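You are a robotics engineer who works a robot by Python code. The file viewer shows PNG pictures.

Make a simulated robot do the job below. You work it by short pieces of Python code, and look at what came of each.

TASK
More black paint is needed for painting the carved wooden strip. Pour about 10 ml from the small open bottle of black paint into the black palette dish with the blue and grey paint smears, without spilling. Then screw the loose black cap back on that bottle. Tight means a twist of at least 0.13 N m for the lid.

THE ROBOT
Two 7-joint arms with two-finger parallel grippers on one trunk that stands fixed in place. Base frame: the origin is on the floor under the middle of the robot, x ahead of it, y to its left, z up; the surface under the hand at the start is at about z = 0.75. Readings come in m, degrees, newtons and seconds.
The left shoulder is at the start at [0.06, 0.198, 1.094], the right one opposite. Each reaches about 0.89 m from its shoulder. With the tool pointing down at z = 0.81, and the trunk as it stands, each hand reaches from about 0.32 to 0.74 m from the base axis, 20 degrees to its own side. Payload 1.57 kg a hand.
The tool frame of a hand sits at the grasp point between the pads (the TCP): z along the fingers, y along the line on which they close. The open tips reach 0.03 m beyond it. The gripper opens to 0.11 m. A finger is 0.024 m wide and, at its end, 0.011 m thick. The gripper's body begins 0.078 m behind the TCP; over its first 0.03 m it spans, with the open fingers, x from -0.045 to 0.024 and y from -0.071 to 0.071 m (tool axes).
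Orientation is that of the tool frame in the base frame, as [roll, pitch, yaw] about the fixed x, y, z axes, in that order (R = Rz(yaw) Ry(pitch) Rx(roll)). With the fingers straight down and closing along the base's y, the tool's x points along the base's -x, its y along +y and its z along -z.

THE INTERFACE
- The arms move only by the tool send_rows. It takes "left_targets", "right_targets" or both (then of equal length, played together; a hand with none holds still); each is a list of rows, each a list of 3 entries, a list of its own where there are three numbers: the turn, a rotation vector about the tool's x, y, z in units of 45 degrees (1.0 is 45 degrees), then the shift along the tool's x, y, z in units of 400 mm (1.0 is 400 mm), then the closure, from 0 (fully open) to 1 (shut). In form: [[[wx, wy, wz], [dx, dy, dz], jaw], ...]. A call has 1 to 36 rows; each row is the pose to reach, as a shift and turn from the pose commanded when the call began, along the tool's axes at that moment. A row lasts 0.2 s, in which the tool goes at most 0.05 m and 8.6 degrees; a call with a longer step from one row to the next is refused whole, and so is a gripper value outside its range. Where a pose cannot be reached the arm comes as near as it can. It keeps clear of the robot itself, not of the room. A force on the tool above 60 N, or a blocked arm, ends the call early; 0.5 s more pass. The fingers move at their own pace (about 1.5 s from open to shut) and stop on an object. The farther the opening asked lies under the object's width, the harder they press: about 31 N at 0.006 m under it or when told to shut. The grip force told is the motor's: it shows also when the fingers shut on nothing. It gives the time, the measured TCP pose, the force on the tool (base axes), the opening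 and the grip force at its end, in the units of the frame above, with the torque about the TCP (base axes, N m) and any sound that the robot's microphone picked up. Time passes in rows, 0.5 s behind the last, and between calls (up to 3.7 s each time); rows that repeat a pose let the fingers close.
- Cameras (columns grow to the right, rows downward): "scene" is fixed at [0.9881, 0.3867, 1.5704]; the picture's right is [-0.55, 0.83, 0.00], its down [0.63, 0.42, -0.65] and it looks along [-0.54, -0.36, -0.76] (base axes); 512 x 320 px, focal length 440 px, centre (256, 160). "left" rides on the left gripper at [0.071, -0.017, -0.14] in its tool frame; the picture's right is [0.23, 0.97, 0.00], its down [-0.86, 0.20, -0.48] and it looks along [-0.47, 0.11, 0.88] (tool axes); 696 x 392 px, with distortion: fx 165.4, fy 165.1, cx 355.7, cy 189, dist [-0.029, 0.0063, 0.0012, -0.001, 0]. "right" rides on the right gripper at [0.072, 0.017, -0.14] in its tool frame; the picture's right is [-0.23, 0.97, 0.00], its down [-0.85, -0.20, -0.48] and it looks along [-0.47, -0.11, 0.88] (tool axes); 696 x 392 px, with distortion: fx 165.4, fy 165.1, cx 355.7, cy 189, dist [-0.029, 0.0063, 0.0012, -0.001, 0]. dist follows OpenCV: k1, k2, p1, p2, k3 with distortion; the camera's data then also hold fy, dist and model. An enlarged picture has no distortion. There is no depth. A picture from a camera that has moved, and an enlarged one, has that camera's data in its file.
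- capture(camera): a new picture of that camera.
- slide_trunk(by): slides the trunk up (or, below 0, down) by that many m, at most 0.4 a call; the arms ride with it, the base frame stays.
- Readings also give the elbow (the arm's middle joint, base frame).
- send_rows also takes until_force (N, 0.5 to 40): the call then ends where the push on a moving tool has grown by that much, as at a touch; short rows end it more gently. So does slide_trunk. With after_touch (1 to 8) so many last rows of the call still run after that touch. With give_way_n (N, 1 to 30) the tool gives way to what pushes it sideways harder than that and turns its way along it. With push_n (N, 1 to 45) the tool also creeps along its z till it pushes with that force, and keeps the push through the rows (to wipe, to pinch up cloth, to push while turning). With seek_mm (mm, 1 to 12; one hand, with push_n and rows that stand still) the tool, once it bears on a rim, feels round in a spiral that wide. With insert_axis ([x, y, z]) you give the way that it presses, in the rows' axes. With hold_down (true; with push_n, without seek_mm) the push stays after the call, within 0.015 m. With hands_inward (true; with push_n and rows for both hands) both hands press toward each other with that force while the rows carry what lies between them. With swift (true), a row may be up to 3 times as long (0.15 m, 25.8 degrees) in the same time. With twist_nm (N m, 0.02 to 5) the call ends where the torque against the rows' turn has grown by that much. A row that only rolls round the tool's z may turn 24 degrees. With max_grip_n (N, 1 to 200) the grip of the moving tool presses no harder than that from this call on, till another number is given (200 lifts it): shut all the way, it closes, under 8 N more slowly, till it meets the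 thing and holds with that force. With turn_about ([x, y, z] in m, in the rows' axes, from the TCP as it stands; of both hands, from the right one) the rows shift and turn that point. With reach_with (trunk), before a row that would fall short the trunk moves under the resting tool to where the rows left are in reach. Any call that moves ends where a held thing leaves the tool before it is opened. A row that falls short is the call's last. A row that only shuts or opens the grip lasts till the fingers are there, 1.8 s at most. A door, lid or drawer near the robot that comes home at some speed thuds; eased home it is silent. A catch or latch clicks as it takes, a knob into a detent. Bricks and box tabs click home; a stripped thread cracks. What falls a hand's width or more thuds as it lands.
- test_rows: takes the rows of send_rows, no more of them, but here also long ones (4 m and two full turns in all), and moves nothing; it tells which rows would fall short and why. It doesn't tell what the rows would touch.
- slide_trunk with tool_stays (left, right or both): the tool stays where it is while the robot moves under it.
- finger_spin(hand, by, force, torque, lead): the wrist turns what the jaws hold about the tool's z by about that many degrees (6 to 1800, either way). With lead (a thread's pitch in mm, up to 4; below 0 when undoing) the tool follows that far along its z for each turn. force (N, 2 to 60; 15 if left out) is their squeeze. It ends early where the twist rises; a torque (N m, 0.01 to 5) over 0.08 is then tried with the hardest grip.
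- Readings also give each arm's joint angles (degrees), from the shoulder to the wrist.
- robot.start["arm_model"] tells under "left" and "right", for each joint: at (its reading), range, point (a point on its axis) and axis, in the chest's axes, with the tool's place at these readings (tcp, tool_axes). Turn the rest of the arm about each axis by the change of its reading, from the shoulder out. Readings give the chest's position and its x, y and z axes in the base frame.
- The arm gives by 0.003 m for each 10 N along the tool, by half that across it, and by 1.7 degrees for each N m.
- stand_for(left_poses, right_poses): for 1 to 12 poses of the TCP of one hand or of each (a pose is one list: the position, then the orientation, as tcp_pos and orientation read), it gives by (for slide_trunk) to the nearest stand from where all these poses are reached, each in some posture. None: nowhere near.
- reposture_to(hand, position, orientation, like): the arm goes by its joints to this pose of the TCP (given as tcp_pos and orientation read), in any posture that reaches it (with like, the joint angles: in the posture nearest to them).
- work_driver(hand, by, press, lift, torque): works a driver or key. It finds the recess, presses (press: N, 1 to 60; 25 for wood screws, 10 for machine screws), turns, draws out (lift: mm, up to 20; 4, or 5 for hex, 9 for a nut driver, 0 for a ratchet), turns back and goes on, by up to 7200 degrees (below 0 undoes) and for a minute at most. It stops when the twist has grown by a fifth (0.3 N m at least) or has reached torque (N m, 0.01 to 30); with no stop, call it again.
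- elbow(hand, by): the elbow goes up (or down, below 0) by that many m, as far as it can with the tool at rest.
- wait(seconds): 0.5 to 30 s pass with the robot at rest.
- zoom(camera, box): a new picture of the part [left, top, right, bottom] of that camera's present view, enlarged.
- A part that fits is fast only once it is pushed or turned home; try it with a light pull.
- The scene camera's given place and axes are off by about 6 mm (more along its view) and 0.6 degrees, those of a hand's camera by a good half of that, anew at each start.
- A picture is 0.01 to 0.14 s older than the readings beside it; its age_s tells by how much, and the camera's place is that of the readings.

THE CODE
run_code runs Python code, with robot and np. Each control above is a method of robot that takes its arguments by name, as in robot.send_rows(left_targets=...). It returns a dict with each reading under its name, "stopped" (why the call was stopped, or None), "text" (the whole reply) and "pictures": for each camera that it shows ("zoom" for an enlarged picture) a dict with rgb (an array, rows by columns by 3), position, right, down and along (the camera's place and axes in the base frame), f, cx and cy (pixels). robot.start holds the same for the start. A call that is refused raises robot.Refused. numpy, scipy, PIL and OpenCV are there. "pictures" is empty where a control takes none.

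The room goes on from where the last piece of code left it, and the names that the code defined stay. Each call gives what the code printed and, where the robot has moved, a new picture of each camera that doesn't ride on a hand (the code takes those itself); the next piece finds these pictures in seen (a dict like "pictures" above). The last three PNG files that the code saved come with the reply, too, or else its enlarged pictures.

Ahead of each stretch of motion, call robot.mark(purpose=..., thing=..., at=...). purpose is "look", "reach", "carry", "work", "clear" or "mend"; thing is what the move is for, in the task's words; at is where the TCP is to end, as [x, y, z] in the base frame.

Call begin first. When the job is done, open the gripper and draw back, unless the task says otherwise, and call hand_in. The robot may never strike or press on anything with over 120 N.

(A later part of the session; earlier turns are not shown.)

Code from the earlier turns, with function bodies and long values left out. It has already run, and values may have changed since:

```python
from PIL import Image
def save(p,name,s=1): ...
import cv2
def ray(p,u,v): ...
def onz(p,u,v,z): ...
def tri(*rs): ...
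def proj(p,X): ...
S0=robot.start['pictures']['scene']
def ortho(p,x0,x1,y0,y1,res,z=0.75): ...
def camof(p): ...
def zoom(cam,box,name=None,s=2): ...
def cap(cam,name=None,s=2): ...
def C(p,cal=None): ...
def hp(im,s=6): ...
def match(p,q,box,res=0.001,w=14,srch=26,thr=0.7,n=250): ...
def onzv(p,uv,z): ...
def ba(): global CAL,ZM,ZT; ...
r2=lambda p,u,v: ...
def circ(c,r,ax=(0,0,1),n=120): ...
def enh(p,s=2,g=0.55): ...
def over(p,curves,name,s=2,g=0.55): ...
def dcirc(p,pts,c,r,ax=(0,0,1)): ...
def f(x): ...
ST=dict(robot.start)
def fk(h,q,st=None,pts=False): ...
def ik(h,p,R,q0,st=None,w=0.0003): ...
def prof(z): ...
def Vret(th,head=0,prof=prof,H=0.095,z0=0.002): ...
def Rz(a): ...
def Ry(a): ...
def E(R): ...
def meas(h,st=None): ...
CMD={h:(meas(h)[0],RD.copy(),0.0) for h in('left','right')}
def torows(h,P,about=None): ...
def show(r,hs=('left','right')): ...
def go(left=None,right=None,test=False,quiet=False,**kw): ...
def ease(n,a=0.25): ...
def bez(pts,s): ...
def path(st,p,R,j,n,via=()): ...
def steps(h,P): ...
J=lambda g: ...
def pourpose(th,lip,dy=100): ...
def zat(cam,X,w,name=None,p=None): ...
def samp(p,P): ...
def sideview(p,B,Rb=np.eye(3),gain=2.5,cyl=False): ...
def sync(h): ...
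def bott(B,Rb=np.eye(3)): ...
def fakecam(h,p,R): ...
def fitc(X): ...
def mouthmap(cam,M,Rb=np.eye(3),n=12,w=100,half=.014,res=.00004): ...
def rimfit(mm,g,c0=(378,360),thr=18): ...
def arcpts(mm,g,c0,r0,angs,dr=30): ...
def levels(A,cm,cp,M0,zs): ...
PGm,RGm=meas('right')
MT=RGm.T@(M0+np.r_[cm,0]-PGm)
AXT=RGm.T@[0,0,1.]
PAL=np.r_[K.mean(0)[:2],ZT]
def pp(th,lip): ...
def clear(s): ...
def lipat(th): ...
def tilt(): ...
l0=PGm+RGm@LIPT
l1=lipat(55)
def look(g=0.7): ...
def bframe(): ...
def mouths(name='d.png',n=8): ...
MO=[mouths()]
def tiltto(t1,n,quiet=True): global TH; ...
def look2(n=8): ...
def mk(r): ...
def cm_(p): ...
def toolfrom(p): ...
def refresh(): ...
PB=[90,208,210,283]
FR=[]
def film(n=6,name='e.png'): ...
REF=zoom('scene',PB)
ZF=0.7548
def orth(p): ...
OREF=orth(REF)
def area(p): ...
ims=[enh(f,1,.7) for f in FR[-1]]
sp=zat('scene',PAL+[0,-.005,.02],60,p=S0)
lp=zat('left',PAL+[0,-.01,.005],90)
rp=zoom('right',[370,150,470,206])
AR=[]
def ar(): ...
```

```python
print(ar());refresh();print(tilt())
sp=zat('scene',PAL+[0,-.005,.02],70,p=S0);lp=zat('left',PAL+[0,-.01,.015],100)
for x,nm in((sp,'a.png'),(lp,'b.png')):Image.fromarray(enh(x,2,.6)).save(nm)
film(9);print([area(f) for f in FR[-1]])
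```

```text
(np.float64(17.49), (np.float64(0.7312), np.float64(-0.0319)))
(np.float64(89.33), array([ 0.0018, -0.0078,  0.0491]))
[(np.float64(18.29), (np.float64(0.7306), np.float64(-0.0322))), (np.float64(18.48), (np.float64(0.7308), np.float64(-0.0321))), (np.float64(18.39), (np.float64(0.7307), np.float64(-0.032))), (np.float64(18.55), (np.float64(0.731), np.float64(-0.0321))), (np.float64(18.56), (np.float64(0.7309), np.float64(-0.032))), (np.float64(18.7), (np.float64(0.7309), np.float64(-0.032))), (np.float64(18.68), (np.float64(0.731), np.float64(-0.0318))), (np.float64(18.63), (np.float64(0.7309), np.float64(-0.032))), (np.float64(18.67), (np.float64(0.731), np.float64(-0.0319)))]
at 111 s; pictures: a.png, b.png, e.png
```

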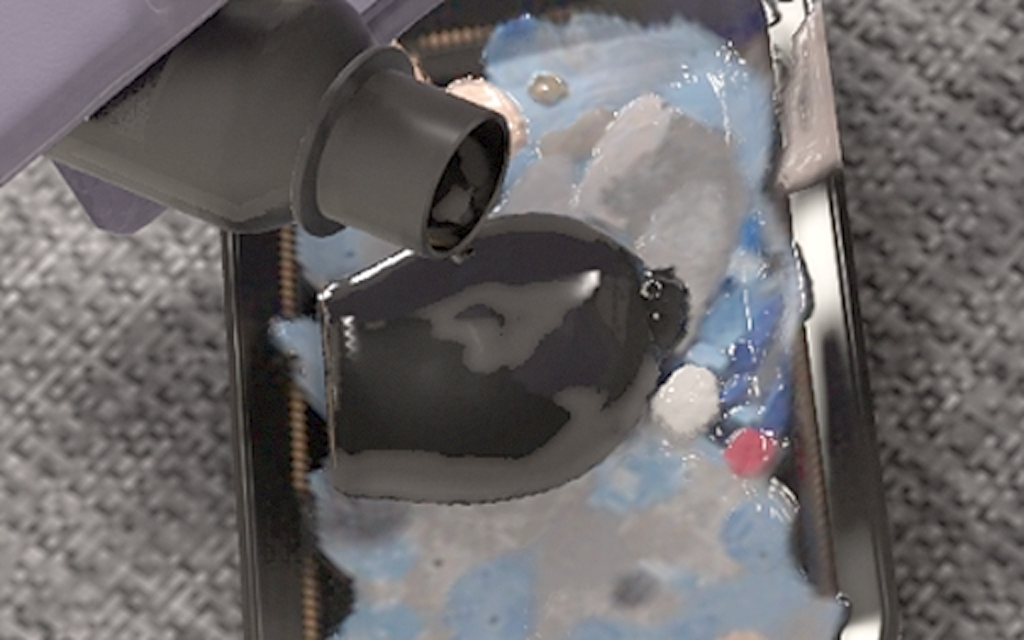

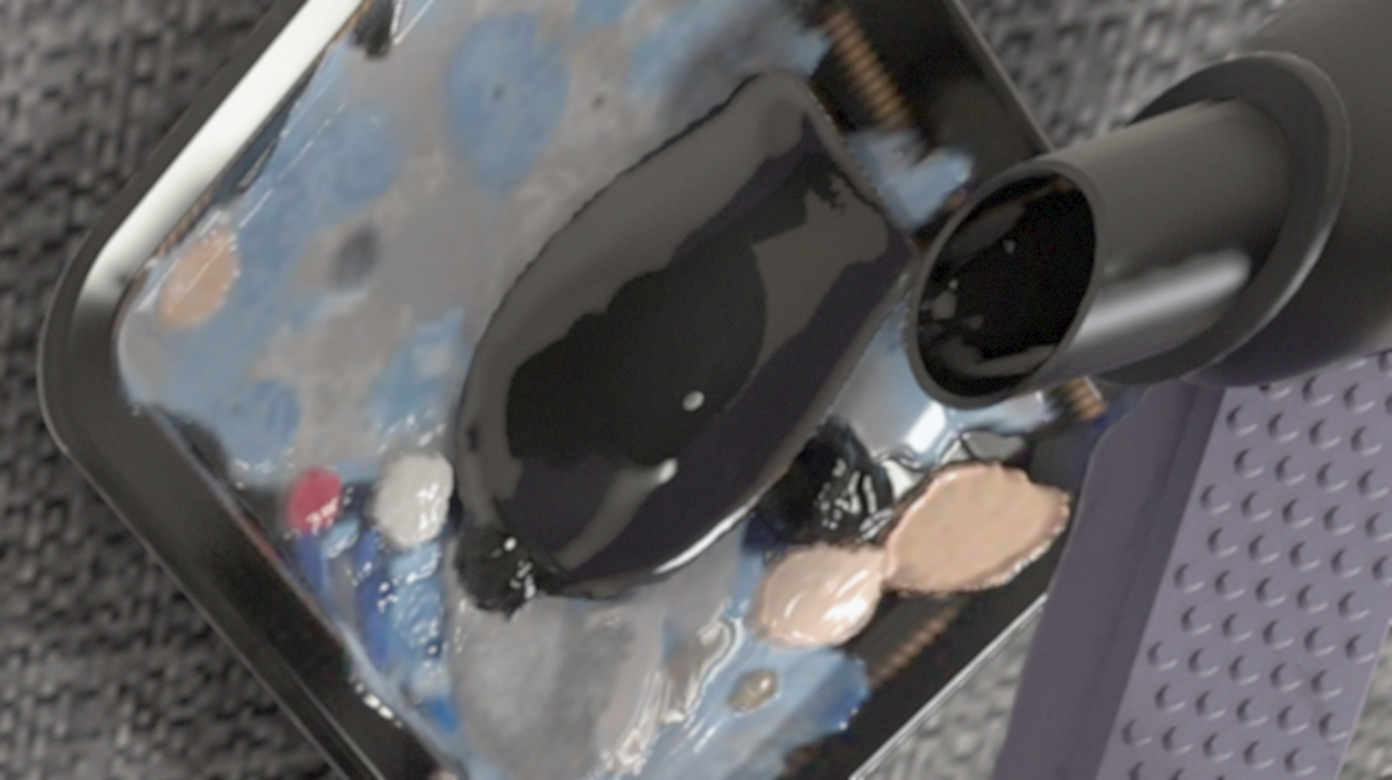

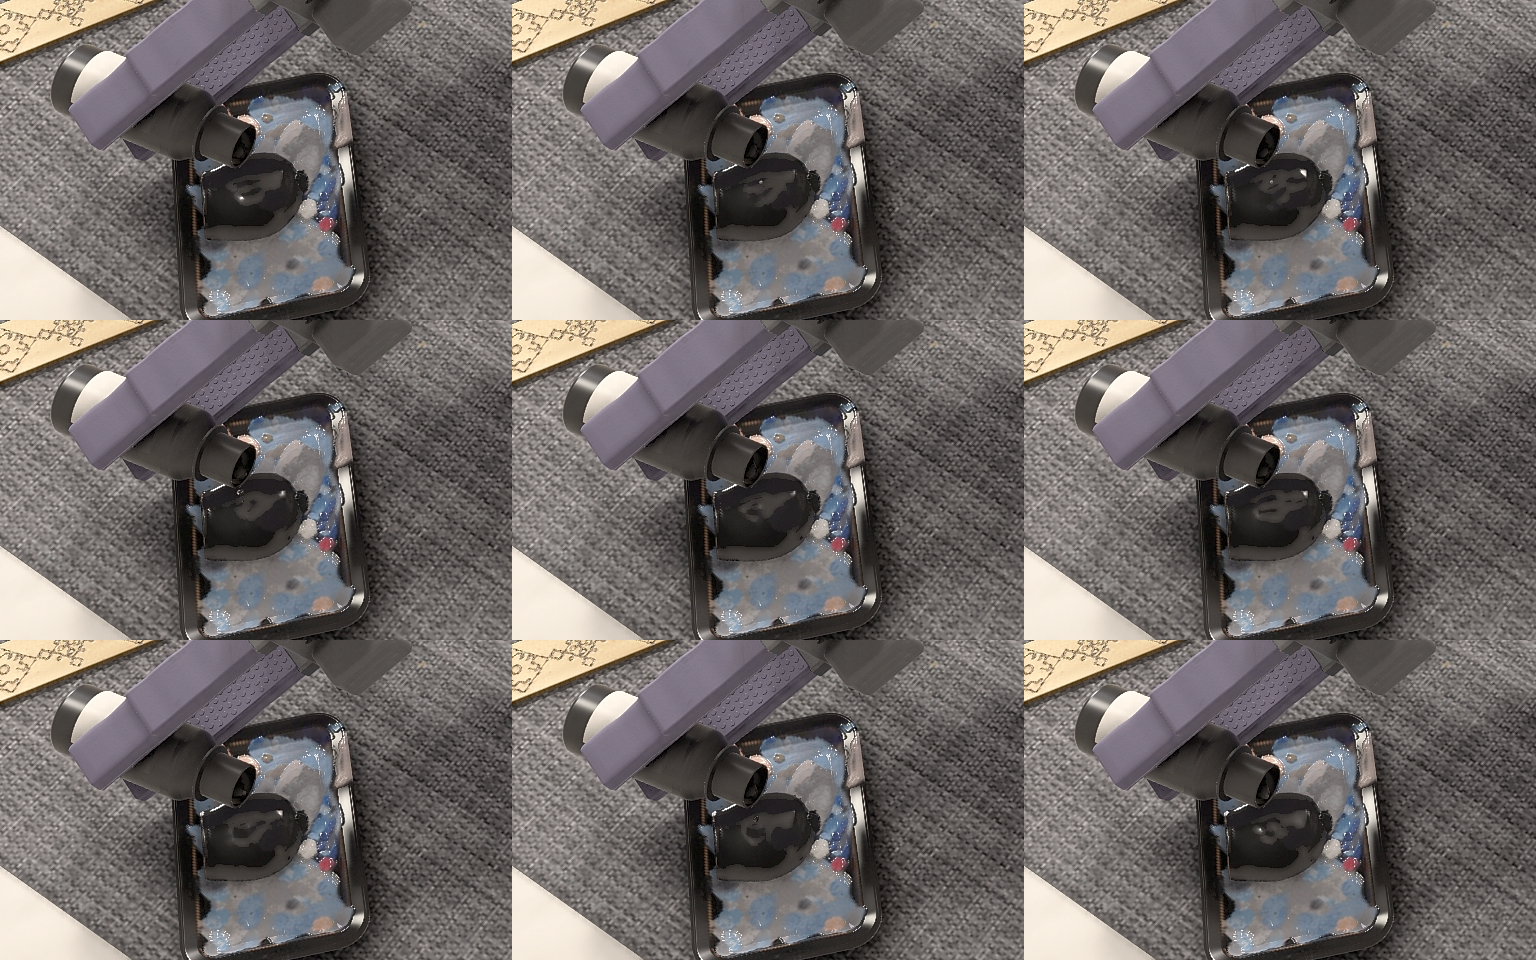

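```python
print(ar())
sp=zat('scene',PAL+[0,-.005,.02],70,p=S0);lp=zat('left',PAL+[0,-.01,.015],100);rp=zoom('right',[370,150,470,206])
for x,nm in((sp,'a.png'),(rp,'b.png')):Image.fromarray(enh(x,2,.6)).save(nm)
MO.append(mouths(n=1));print(ar())
```

```text
(np.float64(20.91), (np.float64(0.7304), np.float64(-0.0327)))
(np.float64(21.12), (np.float64(0.7304), np.float64(-0.0326)))
at 116 s; pictures: a.png, b.png, d.png
```

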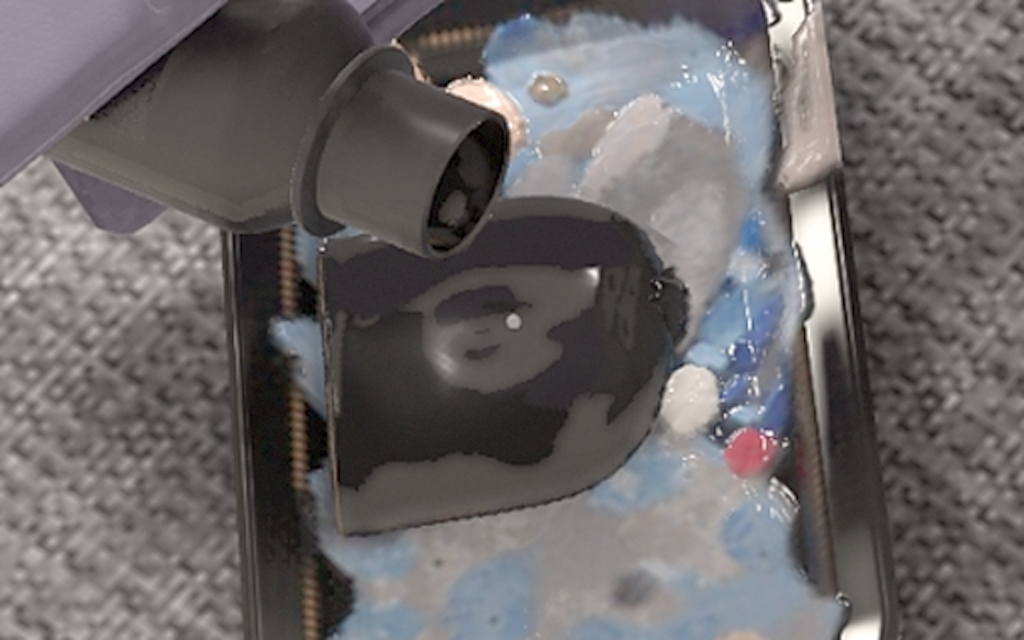

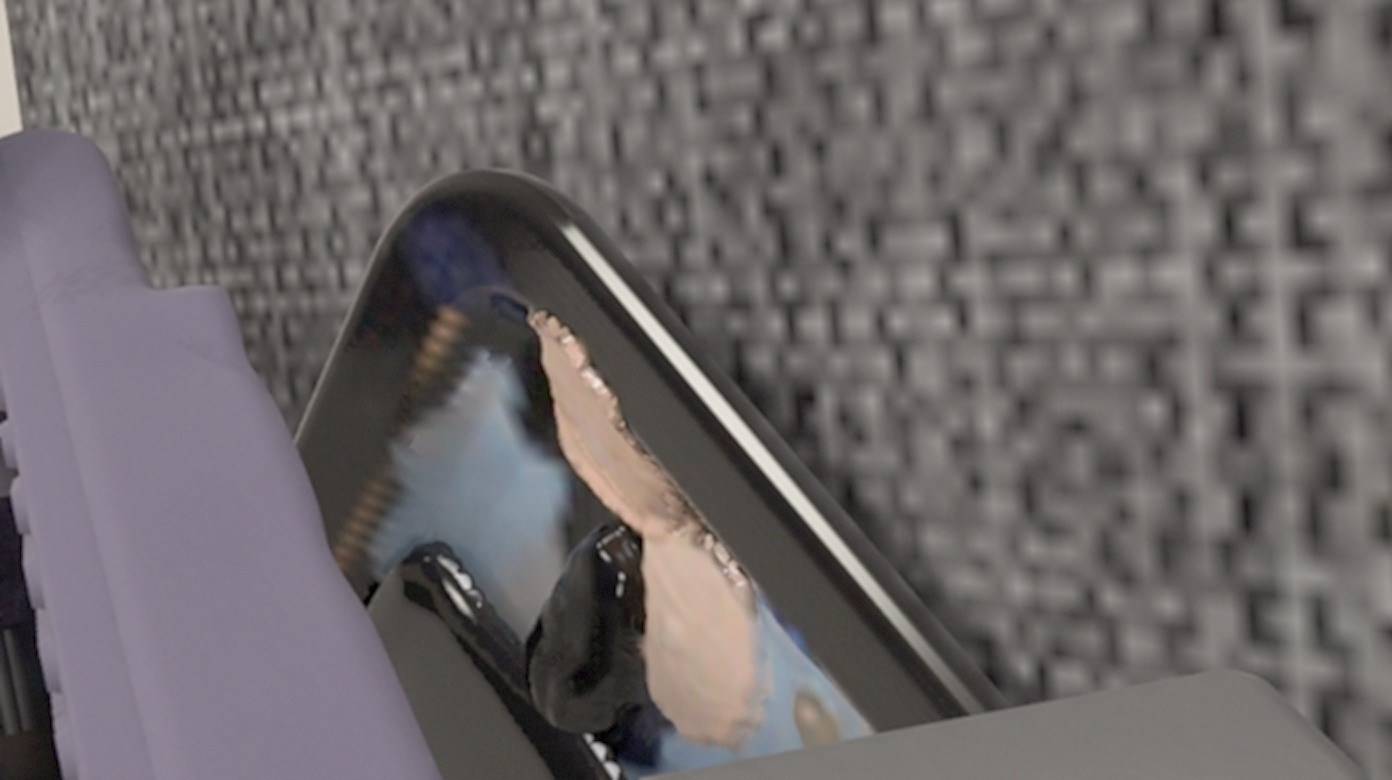

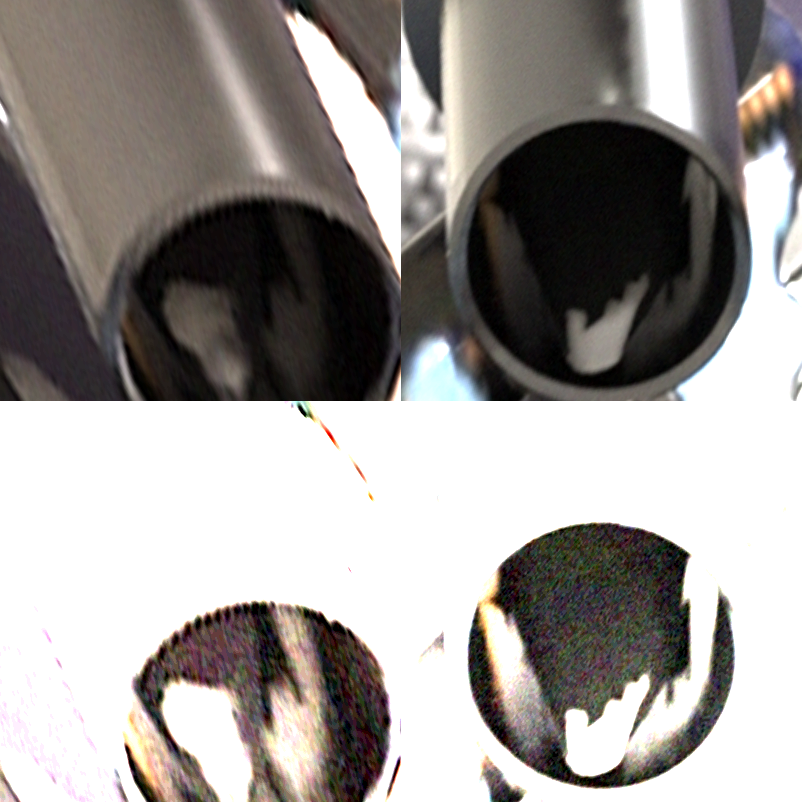

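```python
print(ar())
sp=zat('scene',PAL+[0,-.005,.02],70,p=S0);lp=zat('left',PAL+[0,-.01,.015],100);rp=zoom('right',[370,150,470,206])
for x,nm in((sp,'a.png'),(lp,'b.png')):Image.fromarray(enh(x,2,.6)).save(nm)
MO.append(mouths(n=1));print(ar())
```

```text
(np.float64(22.41), (np.float64(0.7307), np.float64(-0.0323)))
(np.float64(23.06), (np.float64(0.7308), np.float64(-0.032)))
at 121 s; pictures: a.png, b.png, d.png
```

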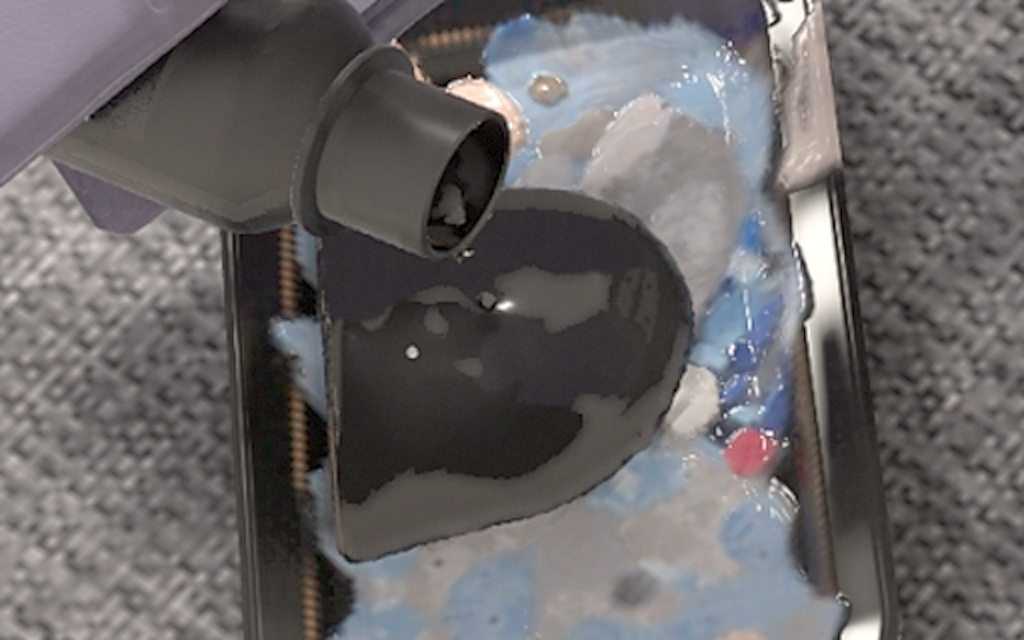

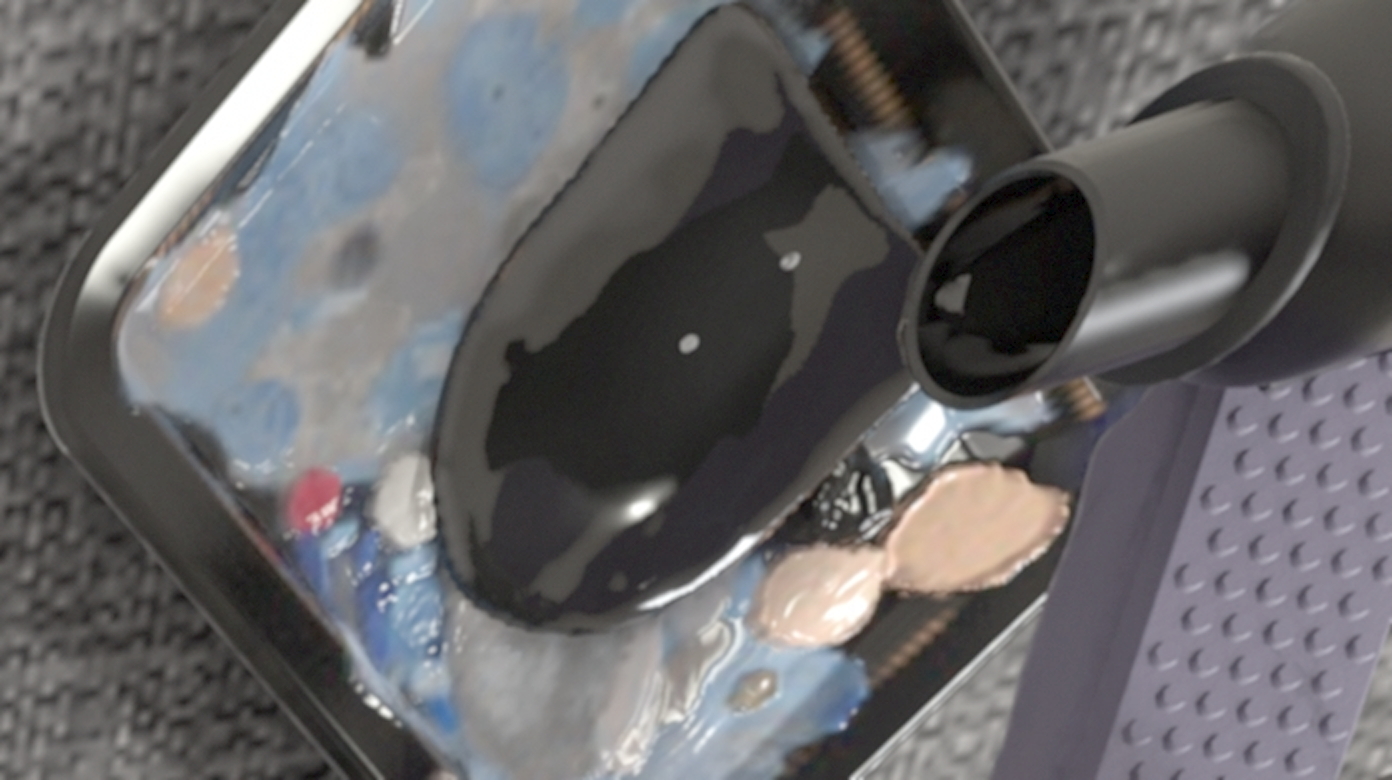

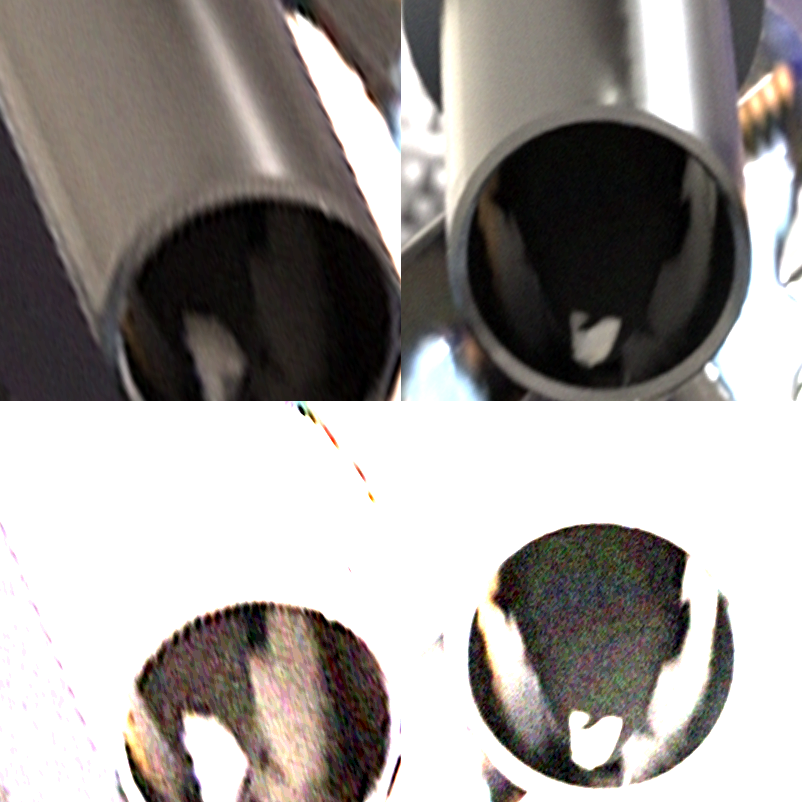

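```python
sp1,lp1=sp,lp
r=tiltto(86.5,4);print(ST['t'],tilt())
print('dot1',tri(r2(sp1,412,352),r2(lp1,790,260)))
print('dot2',tri(r2(sp1,487,301),r2(lp1,688,343)))
print('floor dots',tri(r2(sp1,437,563),r2(lp1,599,101)),tri(r2(sp1,636,588),r2(lp1,355,255)),tri(r2(sp1,751,452),r2(lp1,315,501)))
MO.append(mouths(n=6));refresh();print(tilt(),ar())
sp=zat('scene',PAL+[0,-.005,.01],80,p=S0);lp=zat('left',PAL+[0,-.01,.015],110)
for x,nm in((sp,'a.png'),(lp,'b.png')):Image.fromarray(enh(x,2,.6)).save(nm)
```

```text
122.2 (np.float64(86.54), array([ 0.0015, -0.0083,  0.0502]))
dot1 (array([ 0.7389, -0.0344,  0.7676]), [0.0001, 0.0001])
dot2 (array([ 0.7306, -0.0257,  0.7716]), [0.0033, 0.0033])
floor dots (array([ 0.7582, -0.0145,  0.758 ]), [0.0002, 0.0002]) (array([0.7466, 0.0118, 0.76  ]), [0.0001, 0.0001]) (array([0.722 , 0.0112, 0.7601]), [0.0004, 0.0004])
(np.float64(86.59), array([ 0.0004, -0.0088,  0.0498])) (np.float64(22.89), (np.float64(0.7312), np.float64(-0.0318)))
at 124 s; pictures: scene, d.png, a.png, b.png
```

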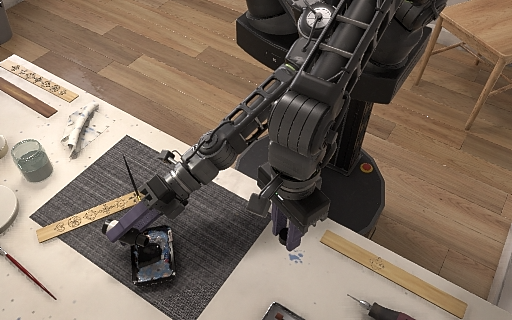

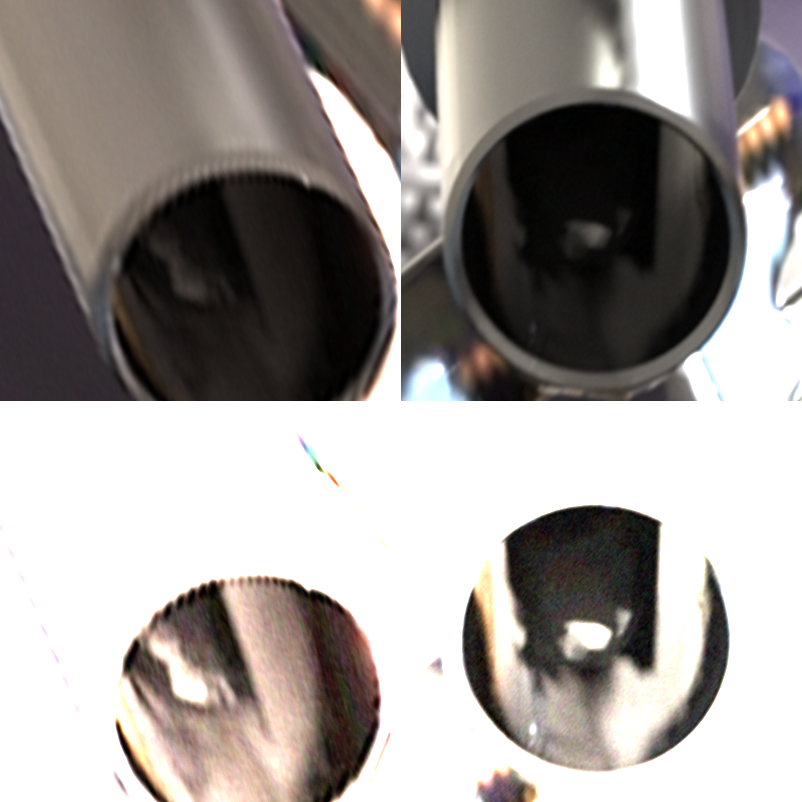

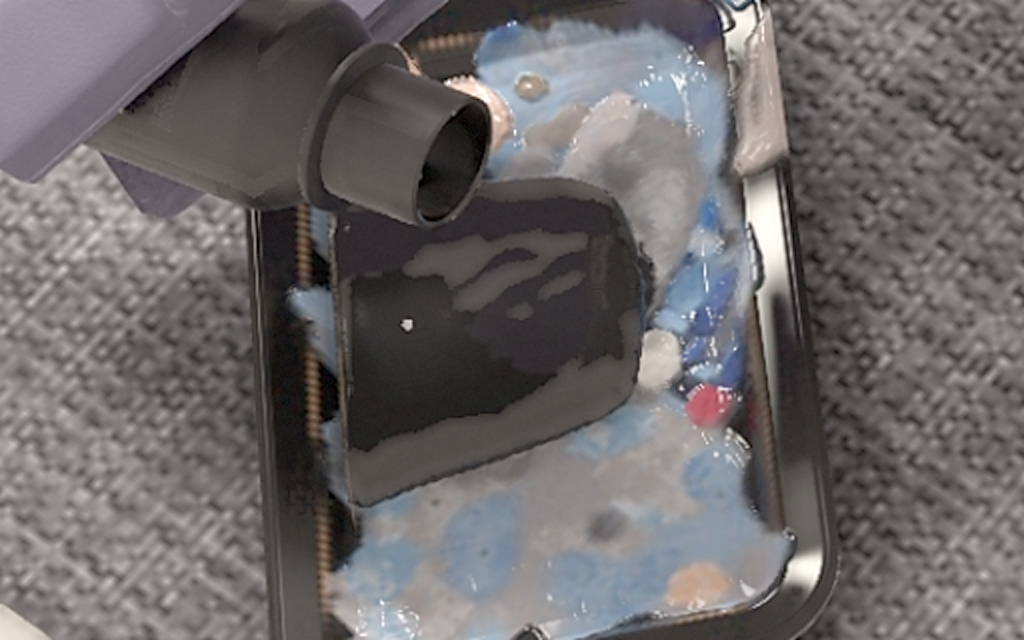

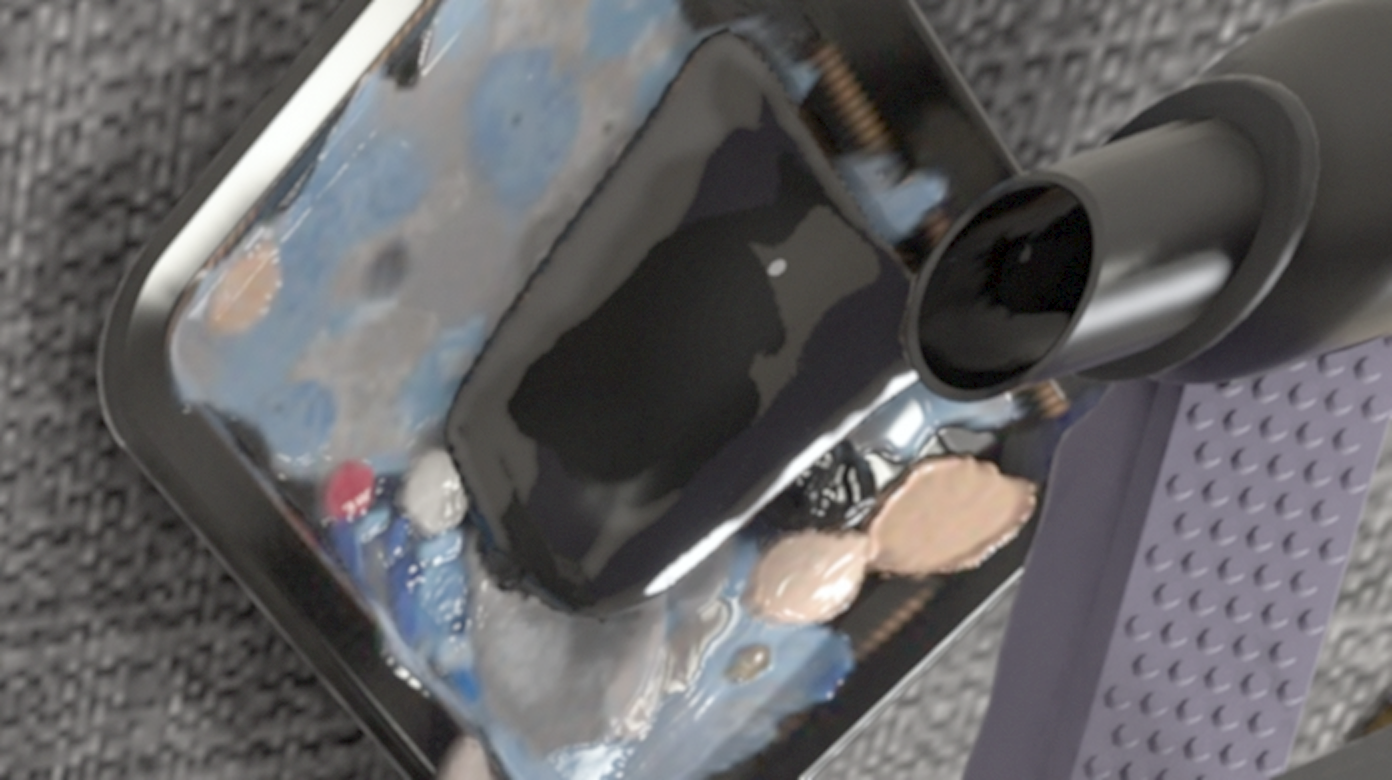

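```python
MO.append(mouths(n=8));refresh();print(tilt(),ar())
sp=zat('scene',PAL+[0,-.005,.005],100,p=S0);lp=zat('left',PAL+[0,-.0,.005],150)
oa,ob=orth(sp),orth(lp)
Image.fromarray((255*(np.hstack([oa,ob])/255.)**.6).astype('uint8')).save('a.png')
rp=zoom('right',[370,150,470,206]);Image.fromarray(enh(rp,2,.6)).save('b.png');print(C(rp)['position'],C(lp)['position'],C(sp)['position'])
```

```text
(np.float64(86.59), array([ 0.0004, -0.0088,  0.0498])) (np.float64(22.82), (np.float64(0.7315), np.float64(-0.0317)))
[ 0.5819 -0.1016  0.8616] [0.7054 0.2199 1.0845] [0.9874 0.3925 1.5725]
at 125 s; pictures: d.png, a.png, b.png
```

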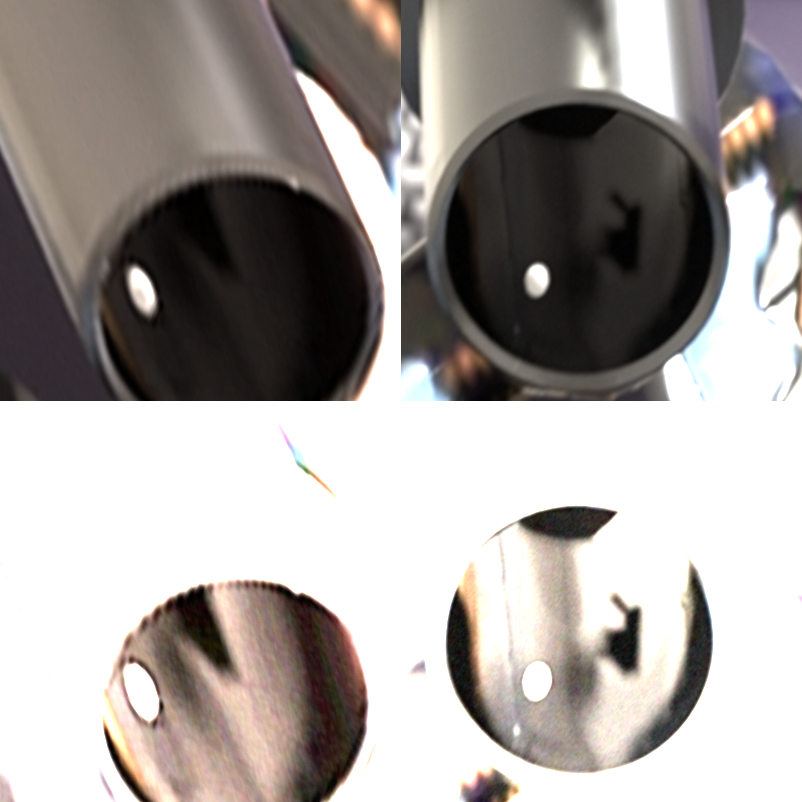

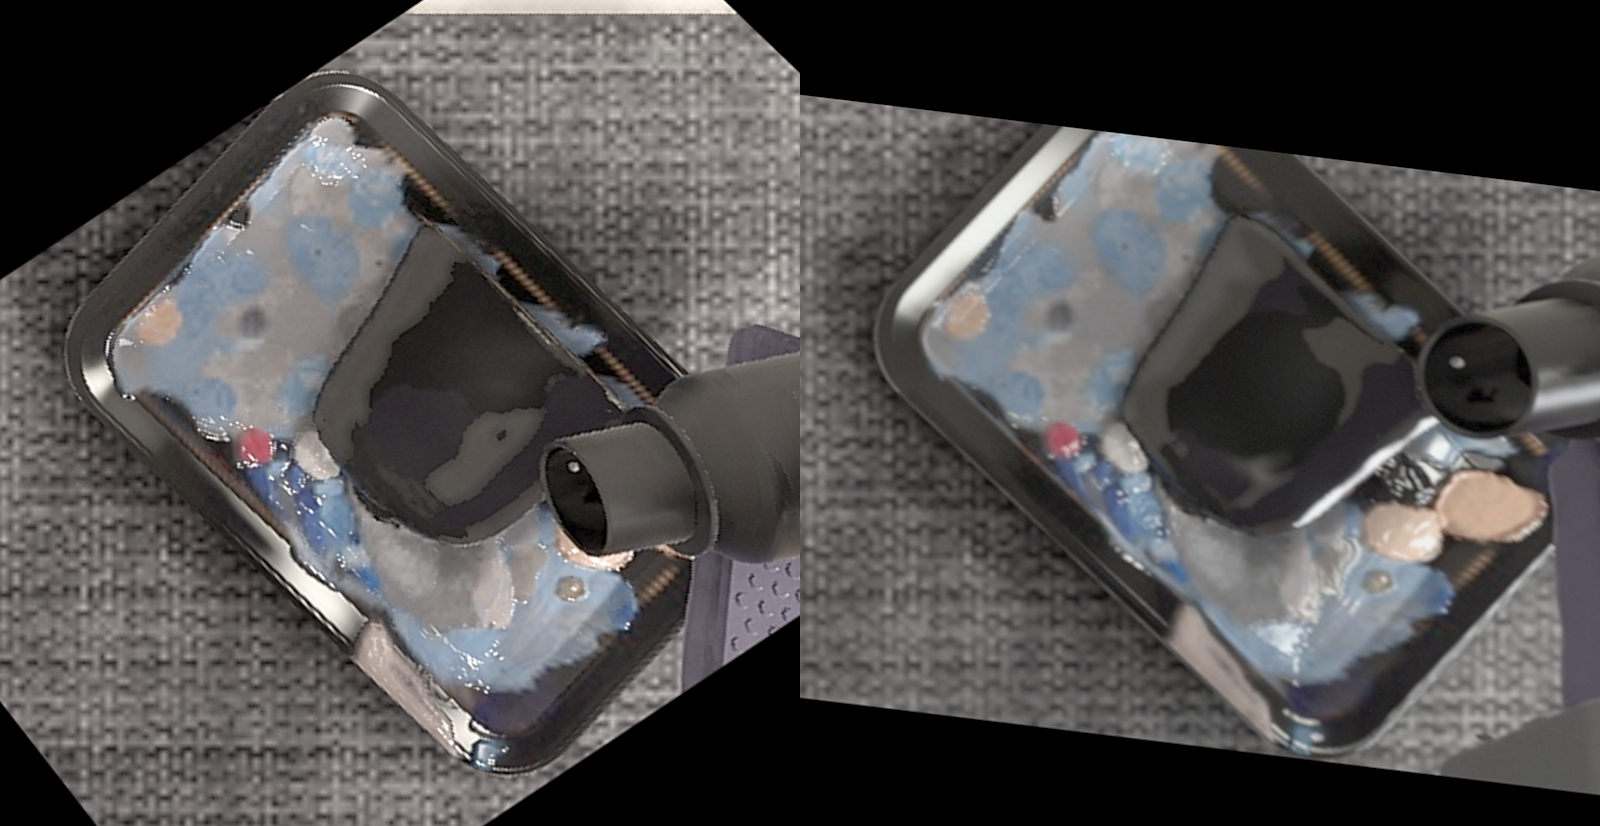

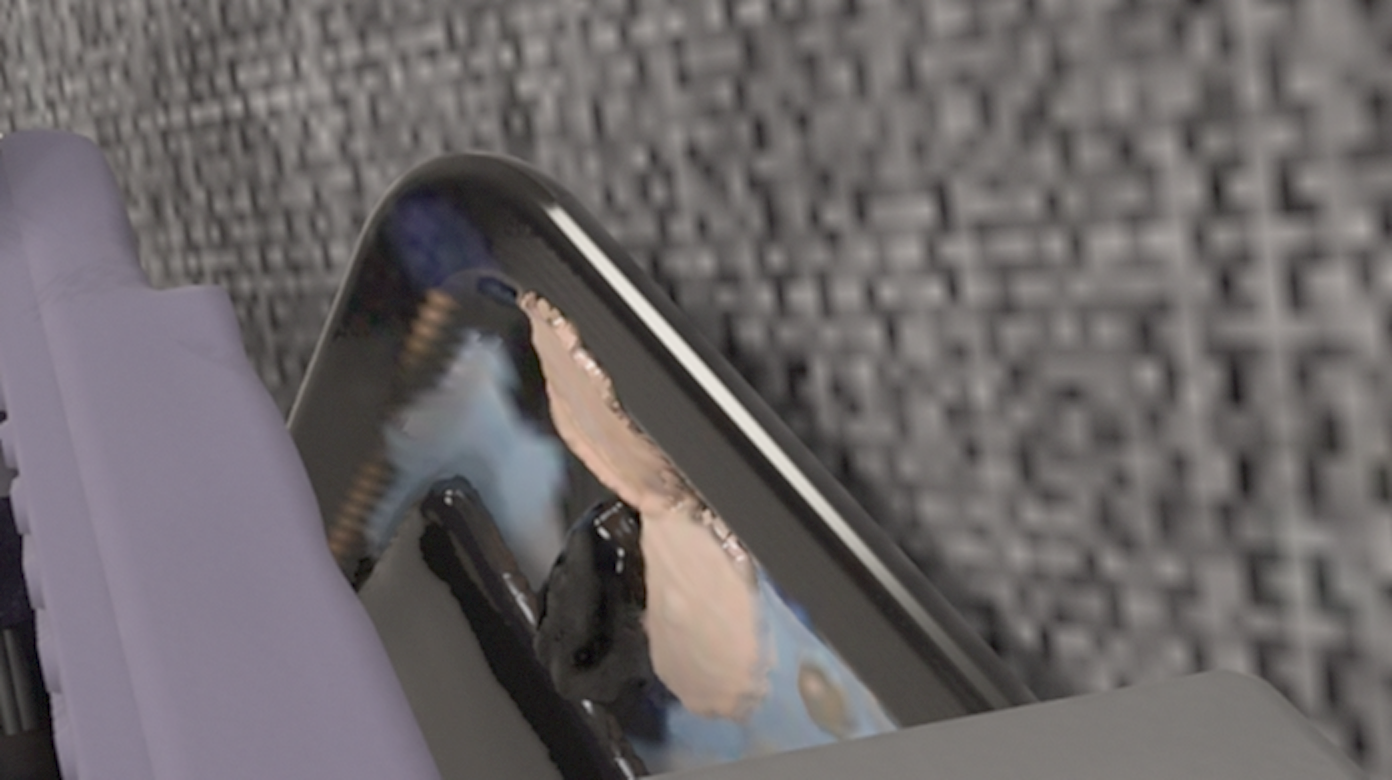

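```python
lh=l0+[0,0,.004]
D=[(t,lipat(t)) for t in np.linspace(86.5,55,150)][:-1]+[(55*s**2.5,bez([lh,lh+[0,0,.06],np.r_[l1[:2],l0[2]+.05],l1],s)) for s in np.linspace(1,0,400)]
DP=[pp(*d) for d in D]
c=np.r_[0,np.cumsum([np.hypot(np.linalg.norm(a[0]-b[0])/.028,abs(x[0]-y[0])/6) for a,b,x,y in zip(DP,DP[1:],D,D[1:])])]
n=26;Rp=[DP[min(len(DP)-1,np.searchsorted(c,s*c[-1]))] for s in ease(n,.2)]
print(c[-1],steps('right',Rp),min(clear(s)[0] for s in Rp))
robot.mark(purpose='carry',thing='small open bottle of black paint',at=PGm.tolist())
go(right=Rp);print(tilt(),PGm,E(RGm))
refresh();p,R=meas('right');print(p,R@AXT)
mm,g,cp=mouthmap('left',p+R@MT,n=8)
Image.fromarray(np.hstack([np.clip(mm*3,0,255),np.clip(mm*25,0,255)]).astype('uint8')).save('a.png')
zoom('right',[240,115,470,245],'b.png');zoom('scene',[110,205,286,315],'c.png')
```

```text
20.03968391369314 (np.float64(0.024727266316832263), np.float64(5.760459662863352)) 0.019
t 130.2 stopped None {"right joints allow a turn about the tool's z of": [300.0, -170.0], 'chest position': [0.0027, 0.002, 1.0936]}
right {'tcp_pos': [0.6477, 0.1756, 0.8005], 'orientation': [179.7, 60.2, -145.6], 'wrist_force': [0.3, 0.3, -0.9], 'wrist_torque': [0.02, 0.03, -0.01], 'finger_gap': 0.0324, 'grasp_force': 30.9, 'joint angles': [-34.9, 74.2, -14.2, 87.7, -4.5, -31.5, -1.6], 'elbow': [0.3174, -0.0573, 1.2004]}
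(np.float64(0.29), array([-0.0752,  0.2107,  0.1005])) [0.648  0.1754 0.795 ] [-179.2   60.3 -144.1]
[0.6489 0.1743 0.7997] [ 0.0047 -0.0024  1.    ]
at 132 s; pictures: scene, a.png, b.png, c.png
```

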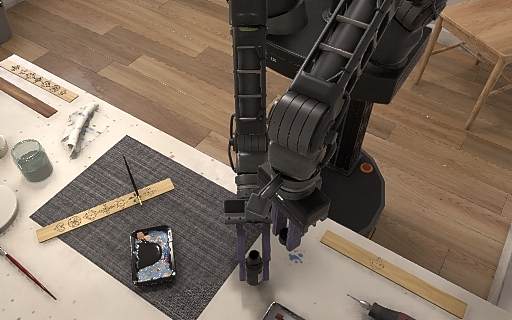

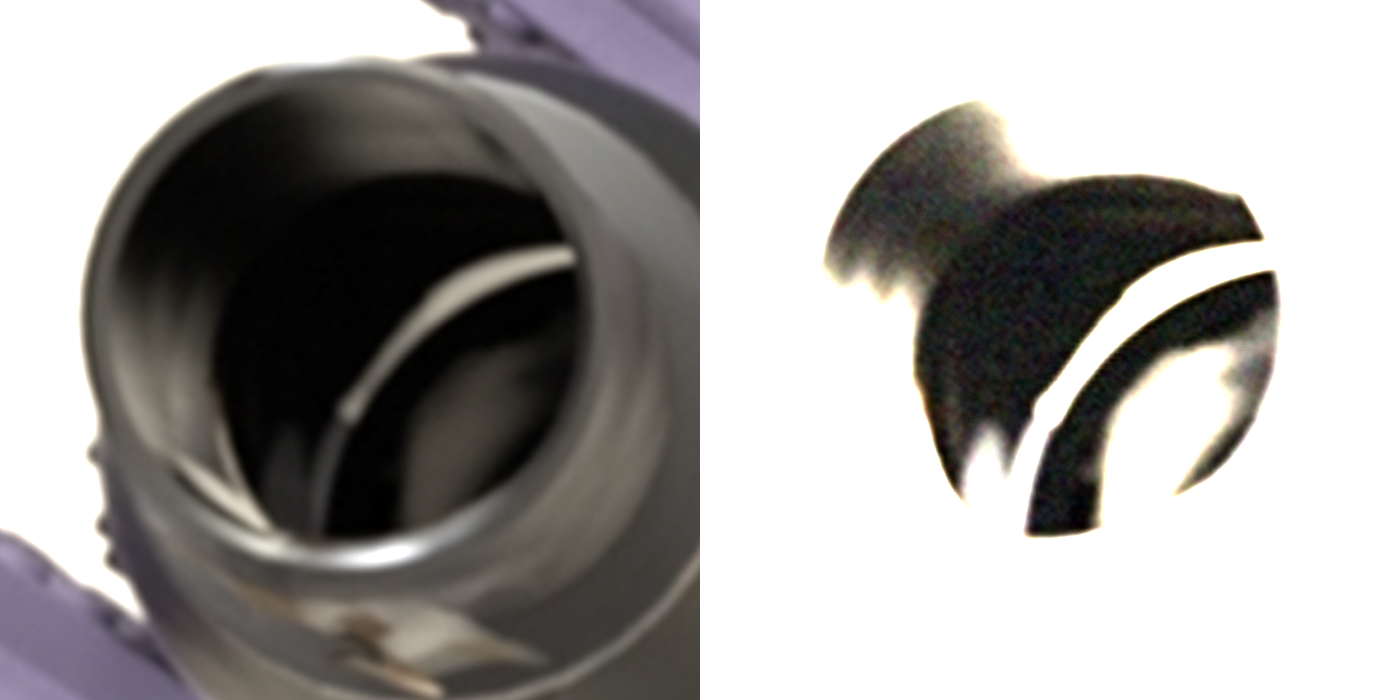

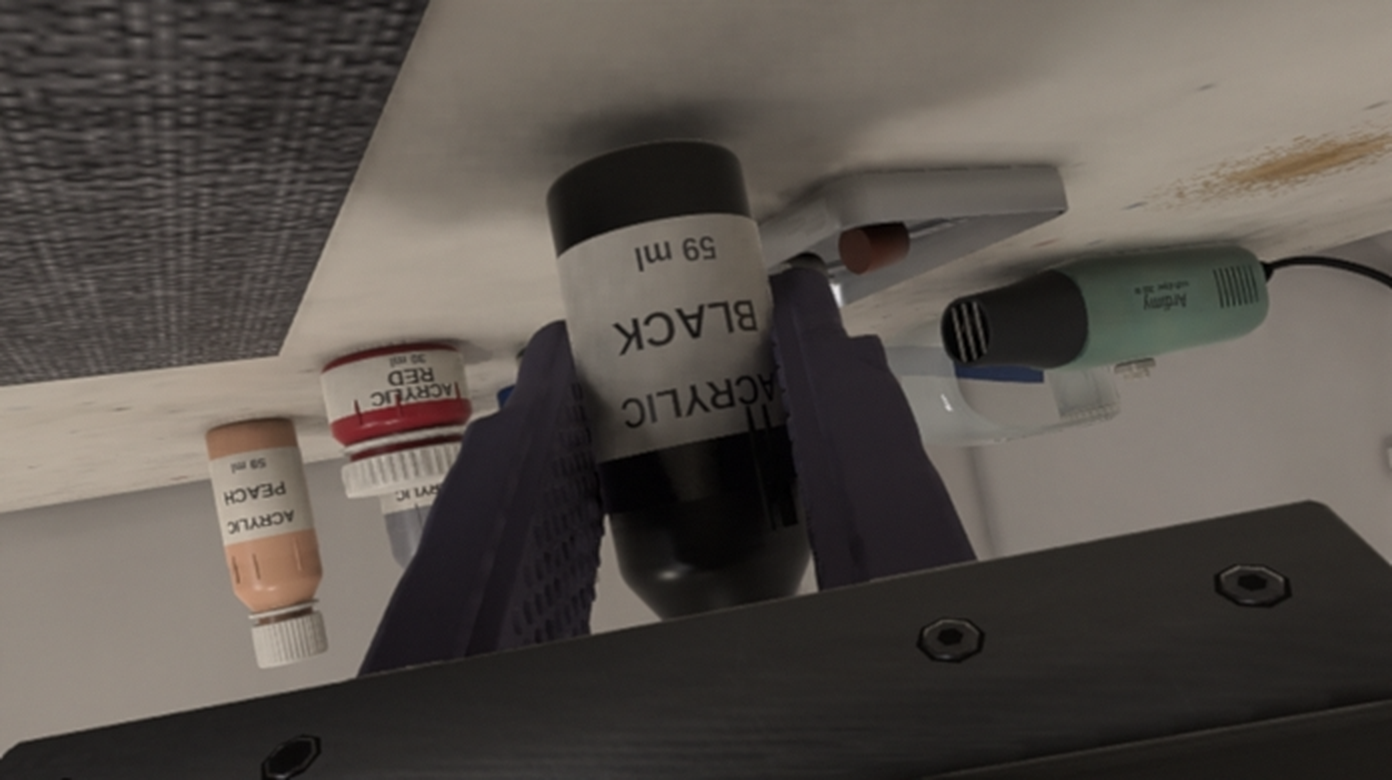

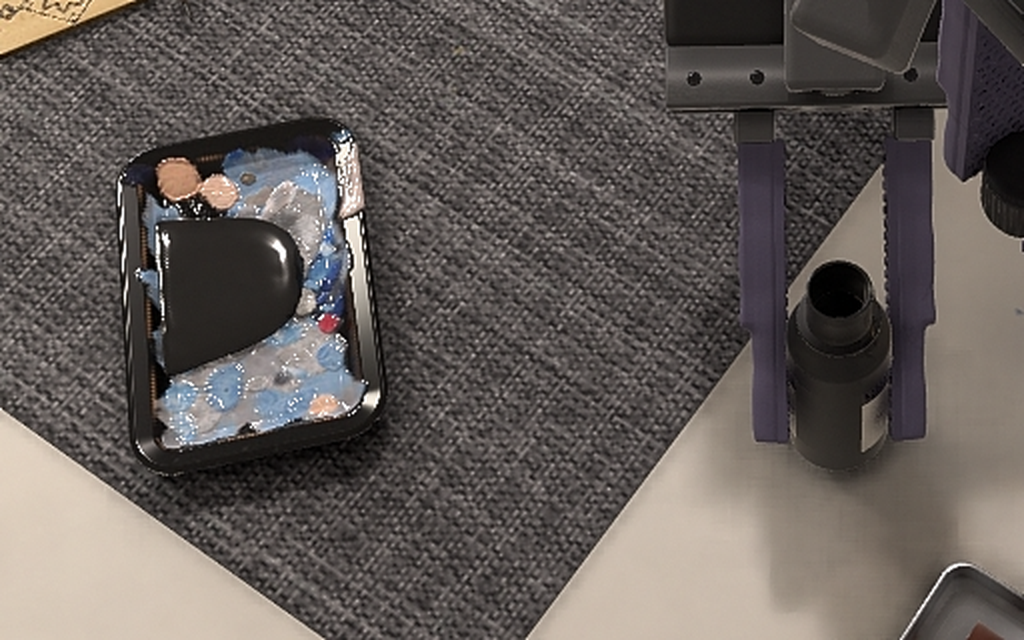

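```python
p,R,j=CMD['right']
Rp=[(p-[0,0,d],R,j) for d in(.002,.0035,.0045,.0053,.006,.0066)]
go(right=Rp,until_force=3)
refresh();p,R=meas('right');M2=p+R@MT;print(p,R@AXT,M2)
mm,g,cp=mouthmap('left',M2,n=10);MM2=(mm,g,cp,M2)
Image.fromarray(np.hstack([np.clip(mm*3,0,255),np.clip(mm*12,0,255)]).astype('uint8')).save('a.png')
```

```text
t 137.3 stopped stopped in row 6 (right hand): the force on the tool changed by as much as was asked; the commanded pose now lies on the row's line, as far along as the tool got {"right joints allow a turn about the tool's z of": [300.0, -170.0], 'chest position': [0.0026, 0.0019, 1.0935], 'stopped in row 6 (right hand)': "the force on the tool changed by as much as was asked; the commanded pose now lies on the row's line, as far along as the tool got"}
right {'tcp_pos': [0.6497, 0.1747, 0.7961], 'orientation': [179.6, 60.2, -145.5], 'wrist_force': [0.2, -0.3, 1.4], 'wrist_torque': [-0.02, -0.04, 0.0], 'finger_gap': 0.0324, 'grasp_force': 31.0, 'joint angles': [-34.5, 75.0, -14.1, 87.1, -4.6, -31.8, -1.6], 'elbow': [0.3216, -0.0571, 1.1927]}
[0.6482 0.1752 0.7939] [ 0.0059 -0.0021  1.    ] [0.655  0.1801 0.8427]
at 138 s; pictures: scene, a.png
```

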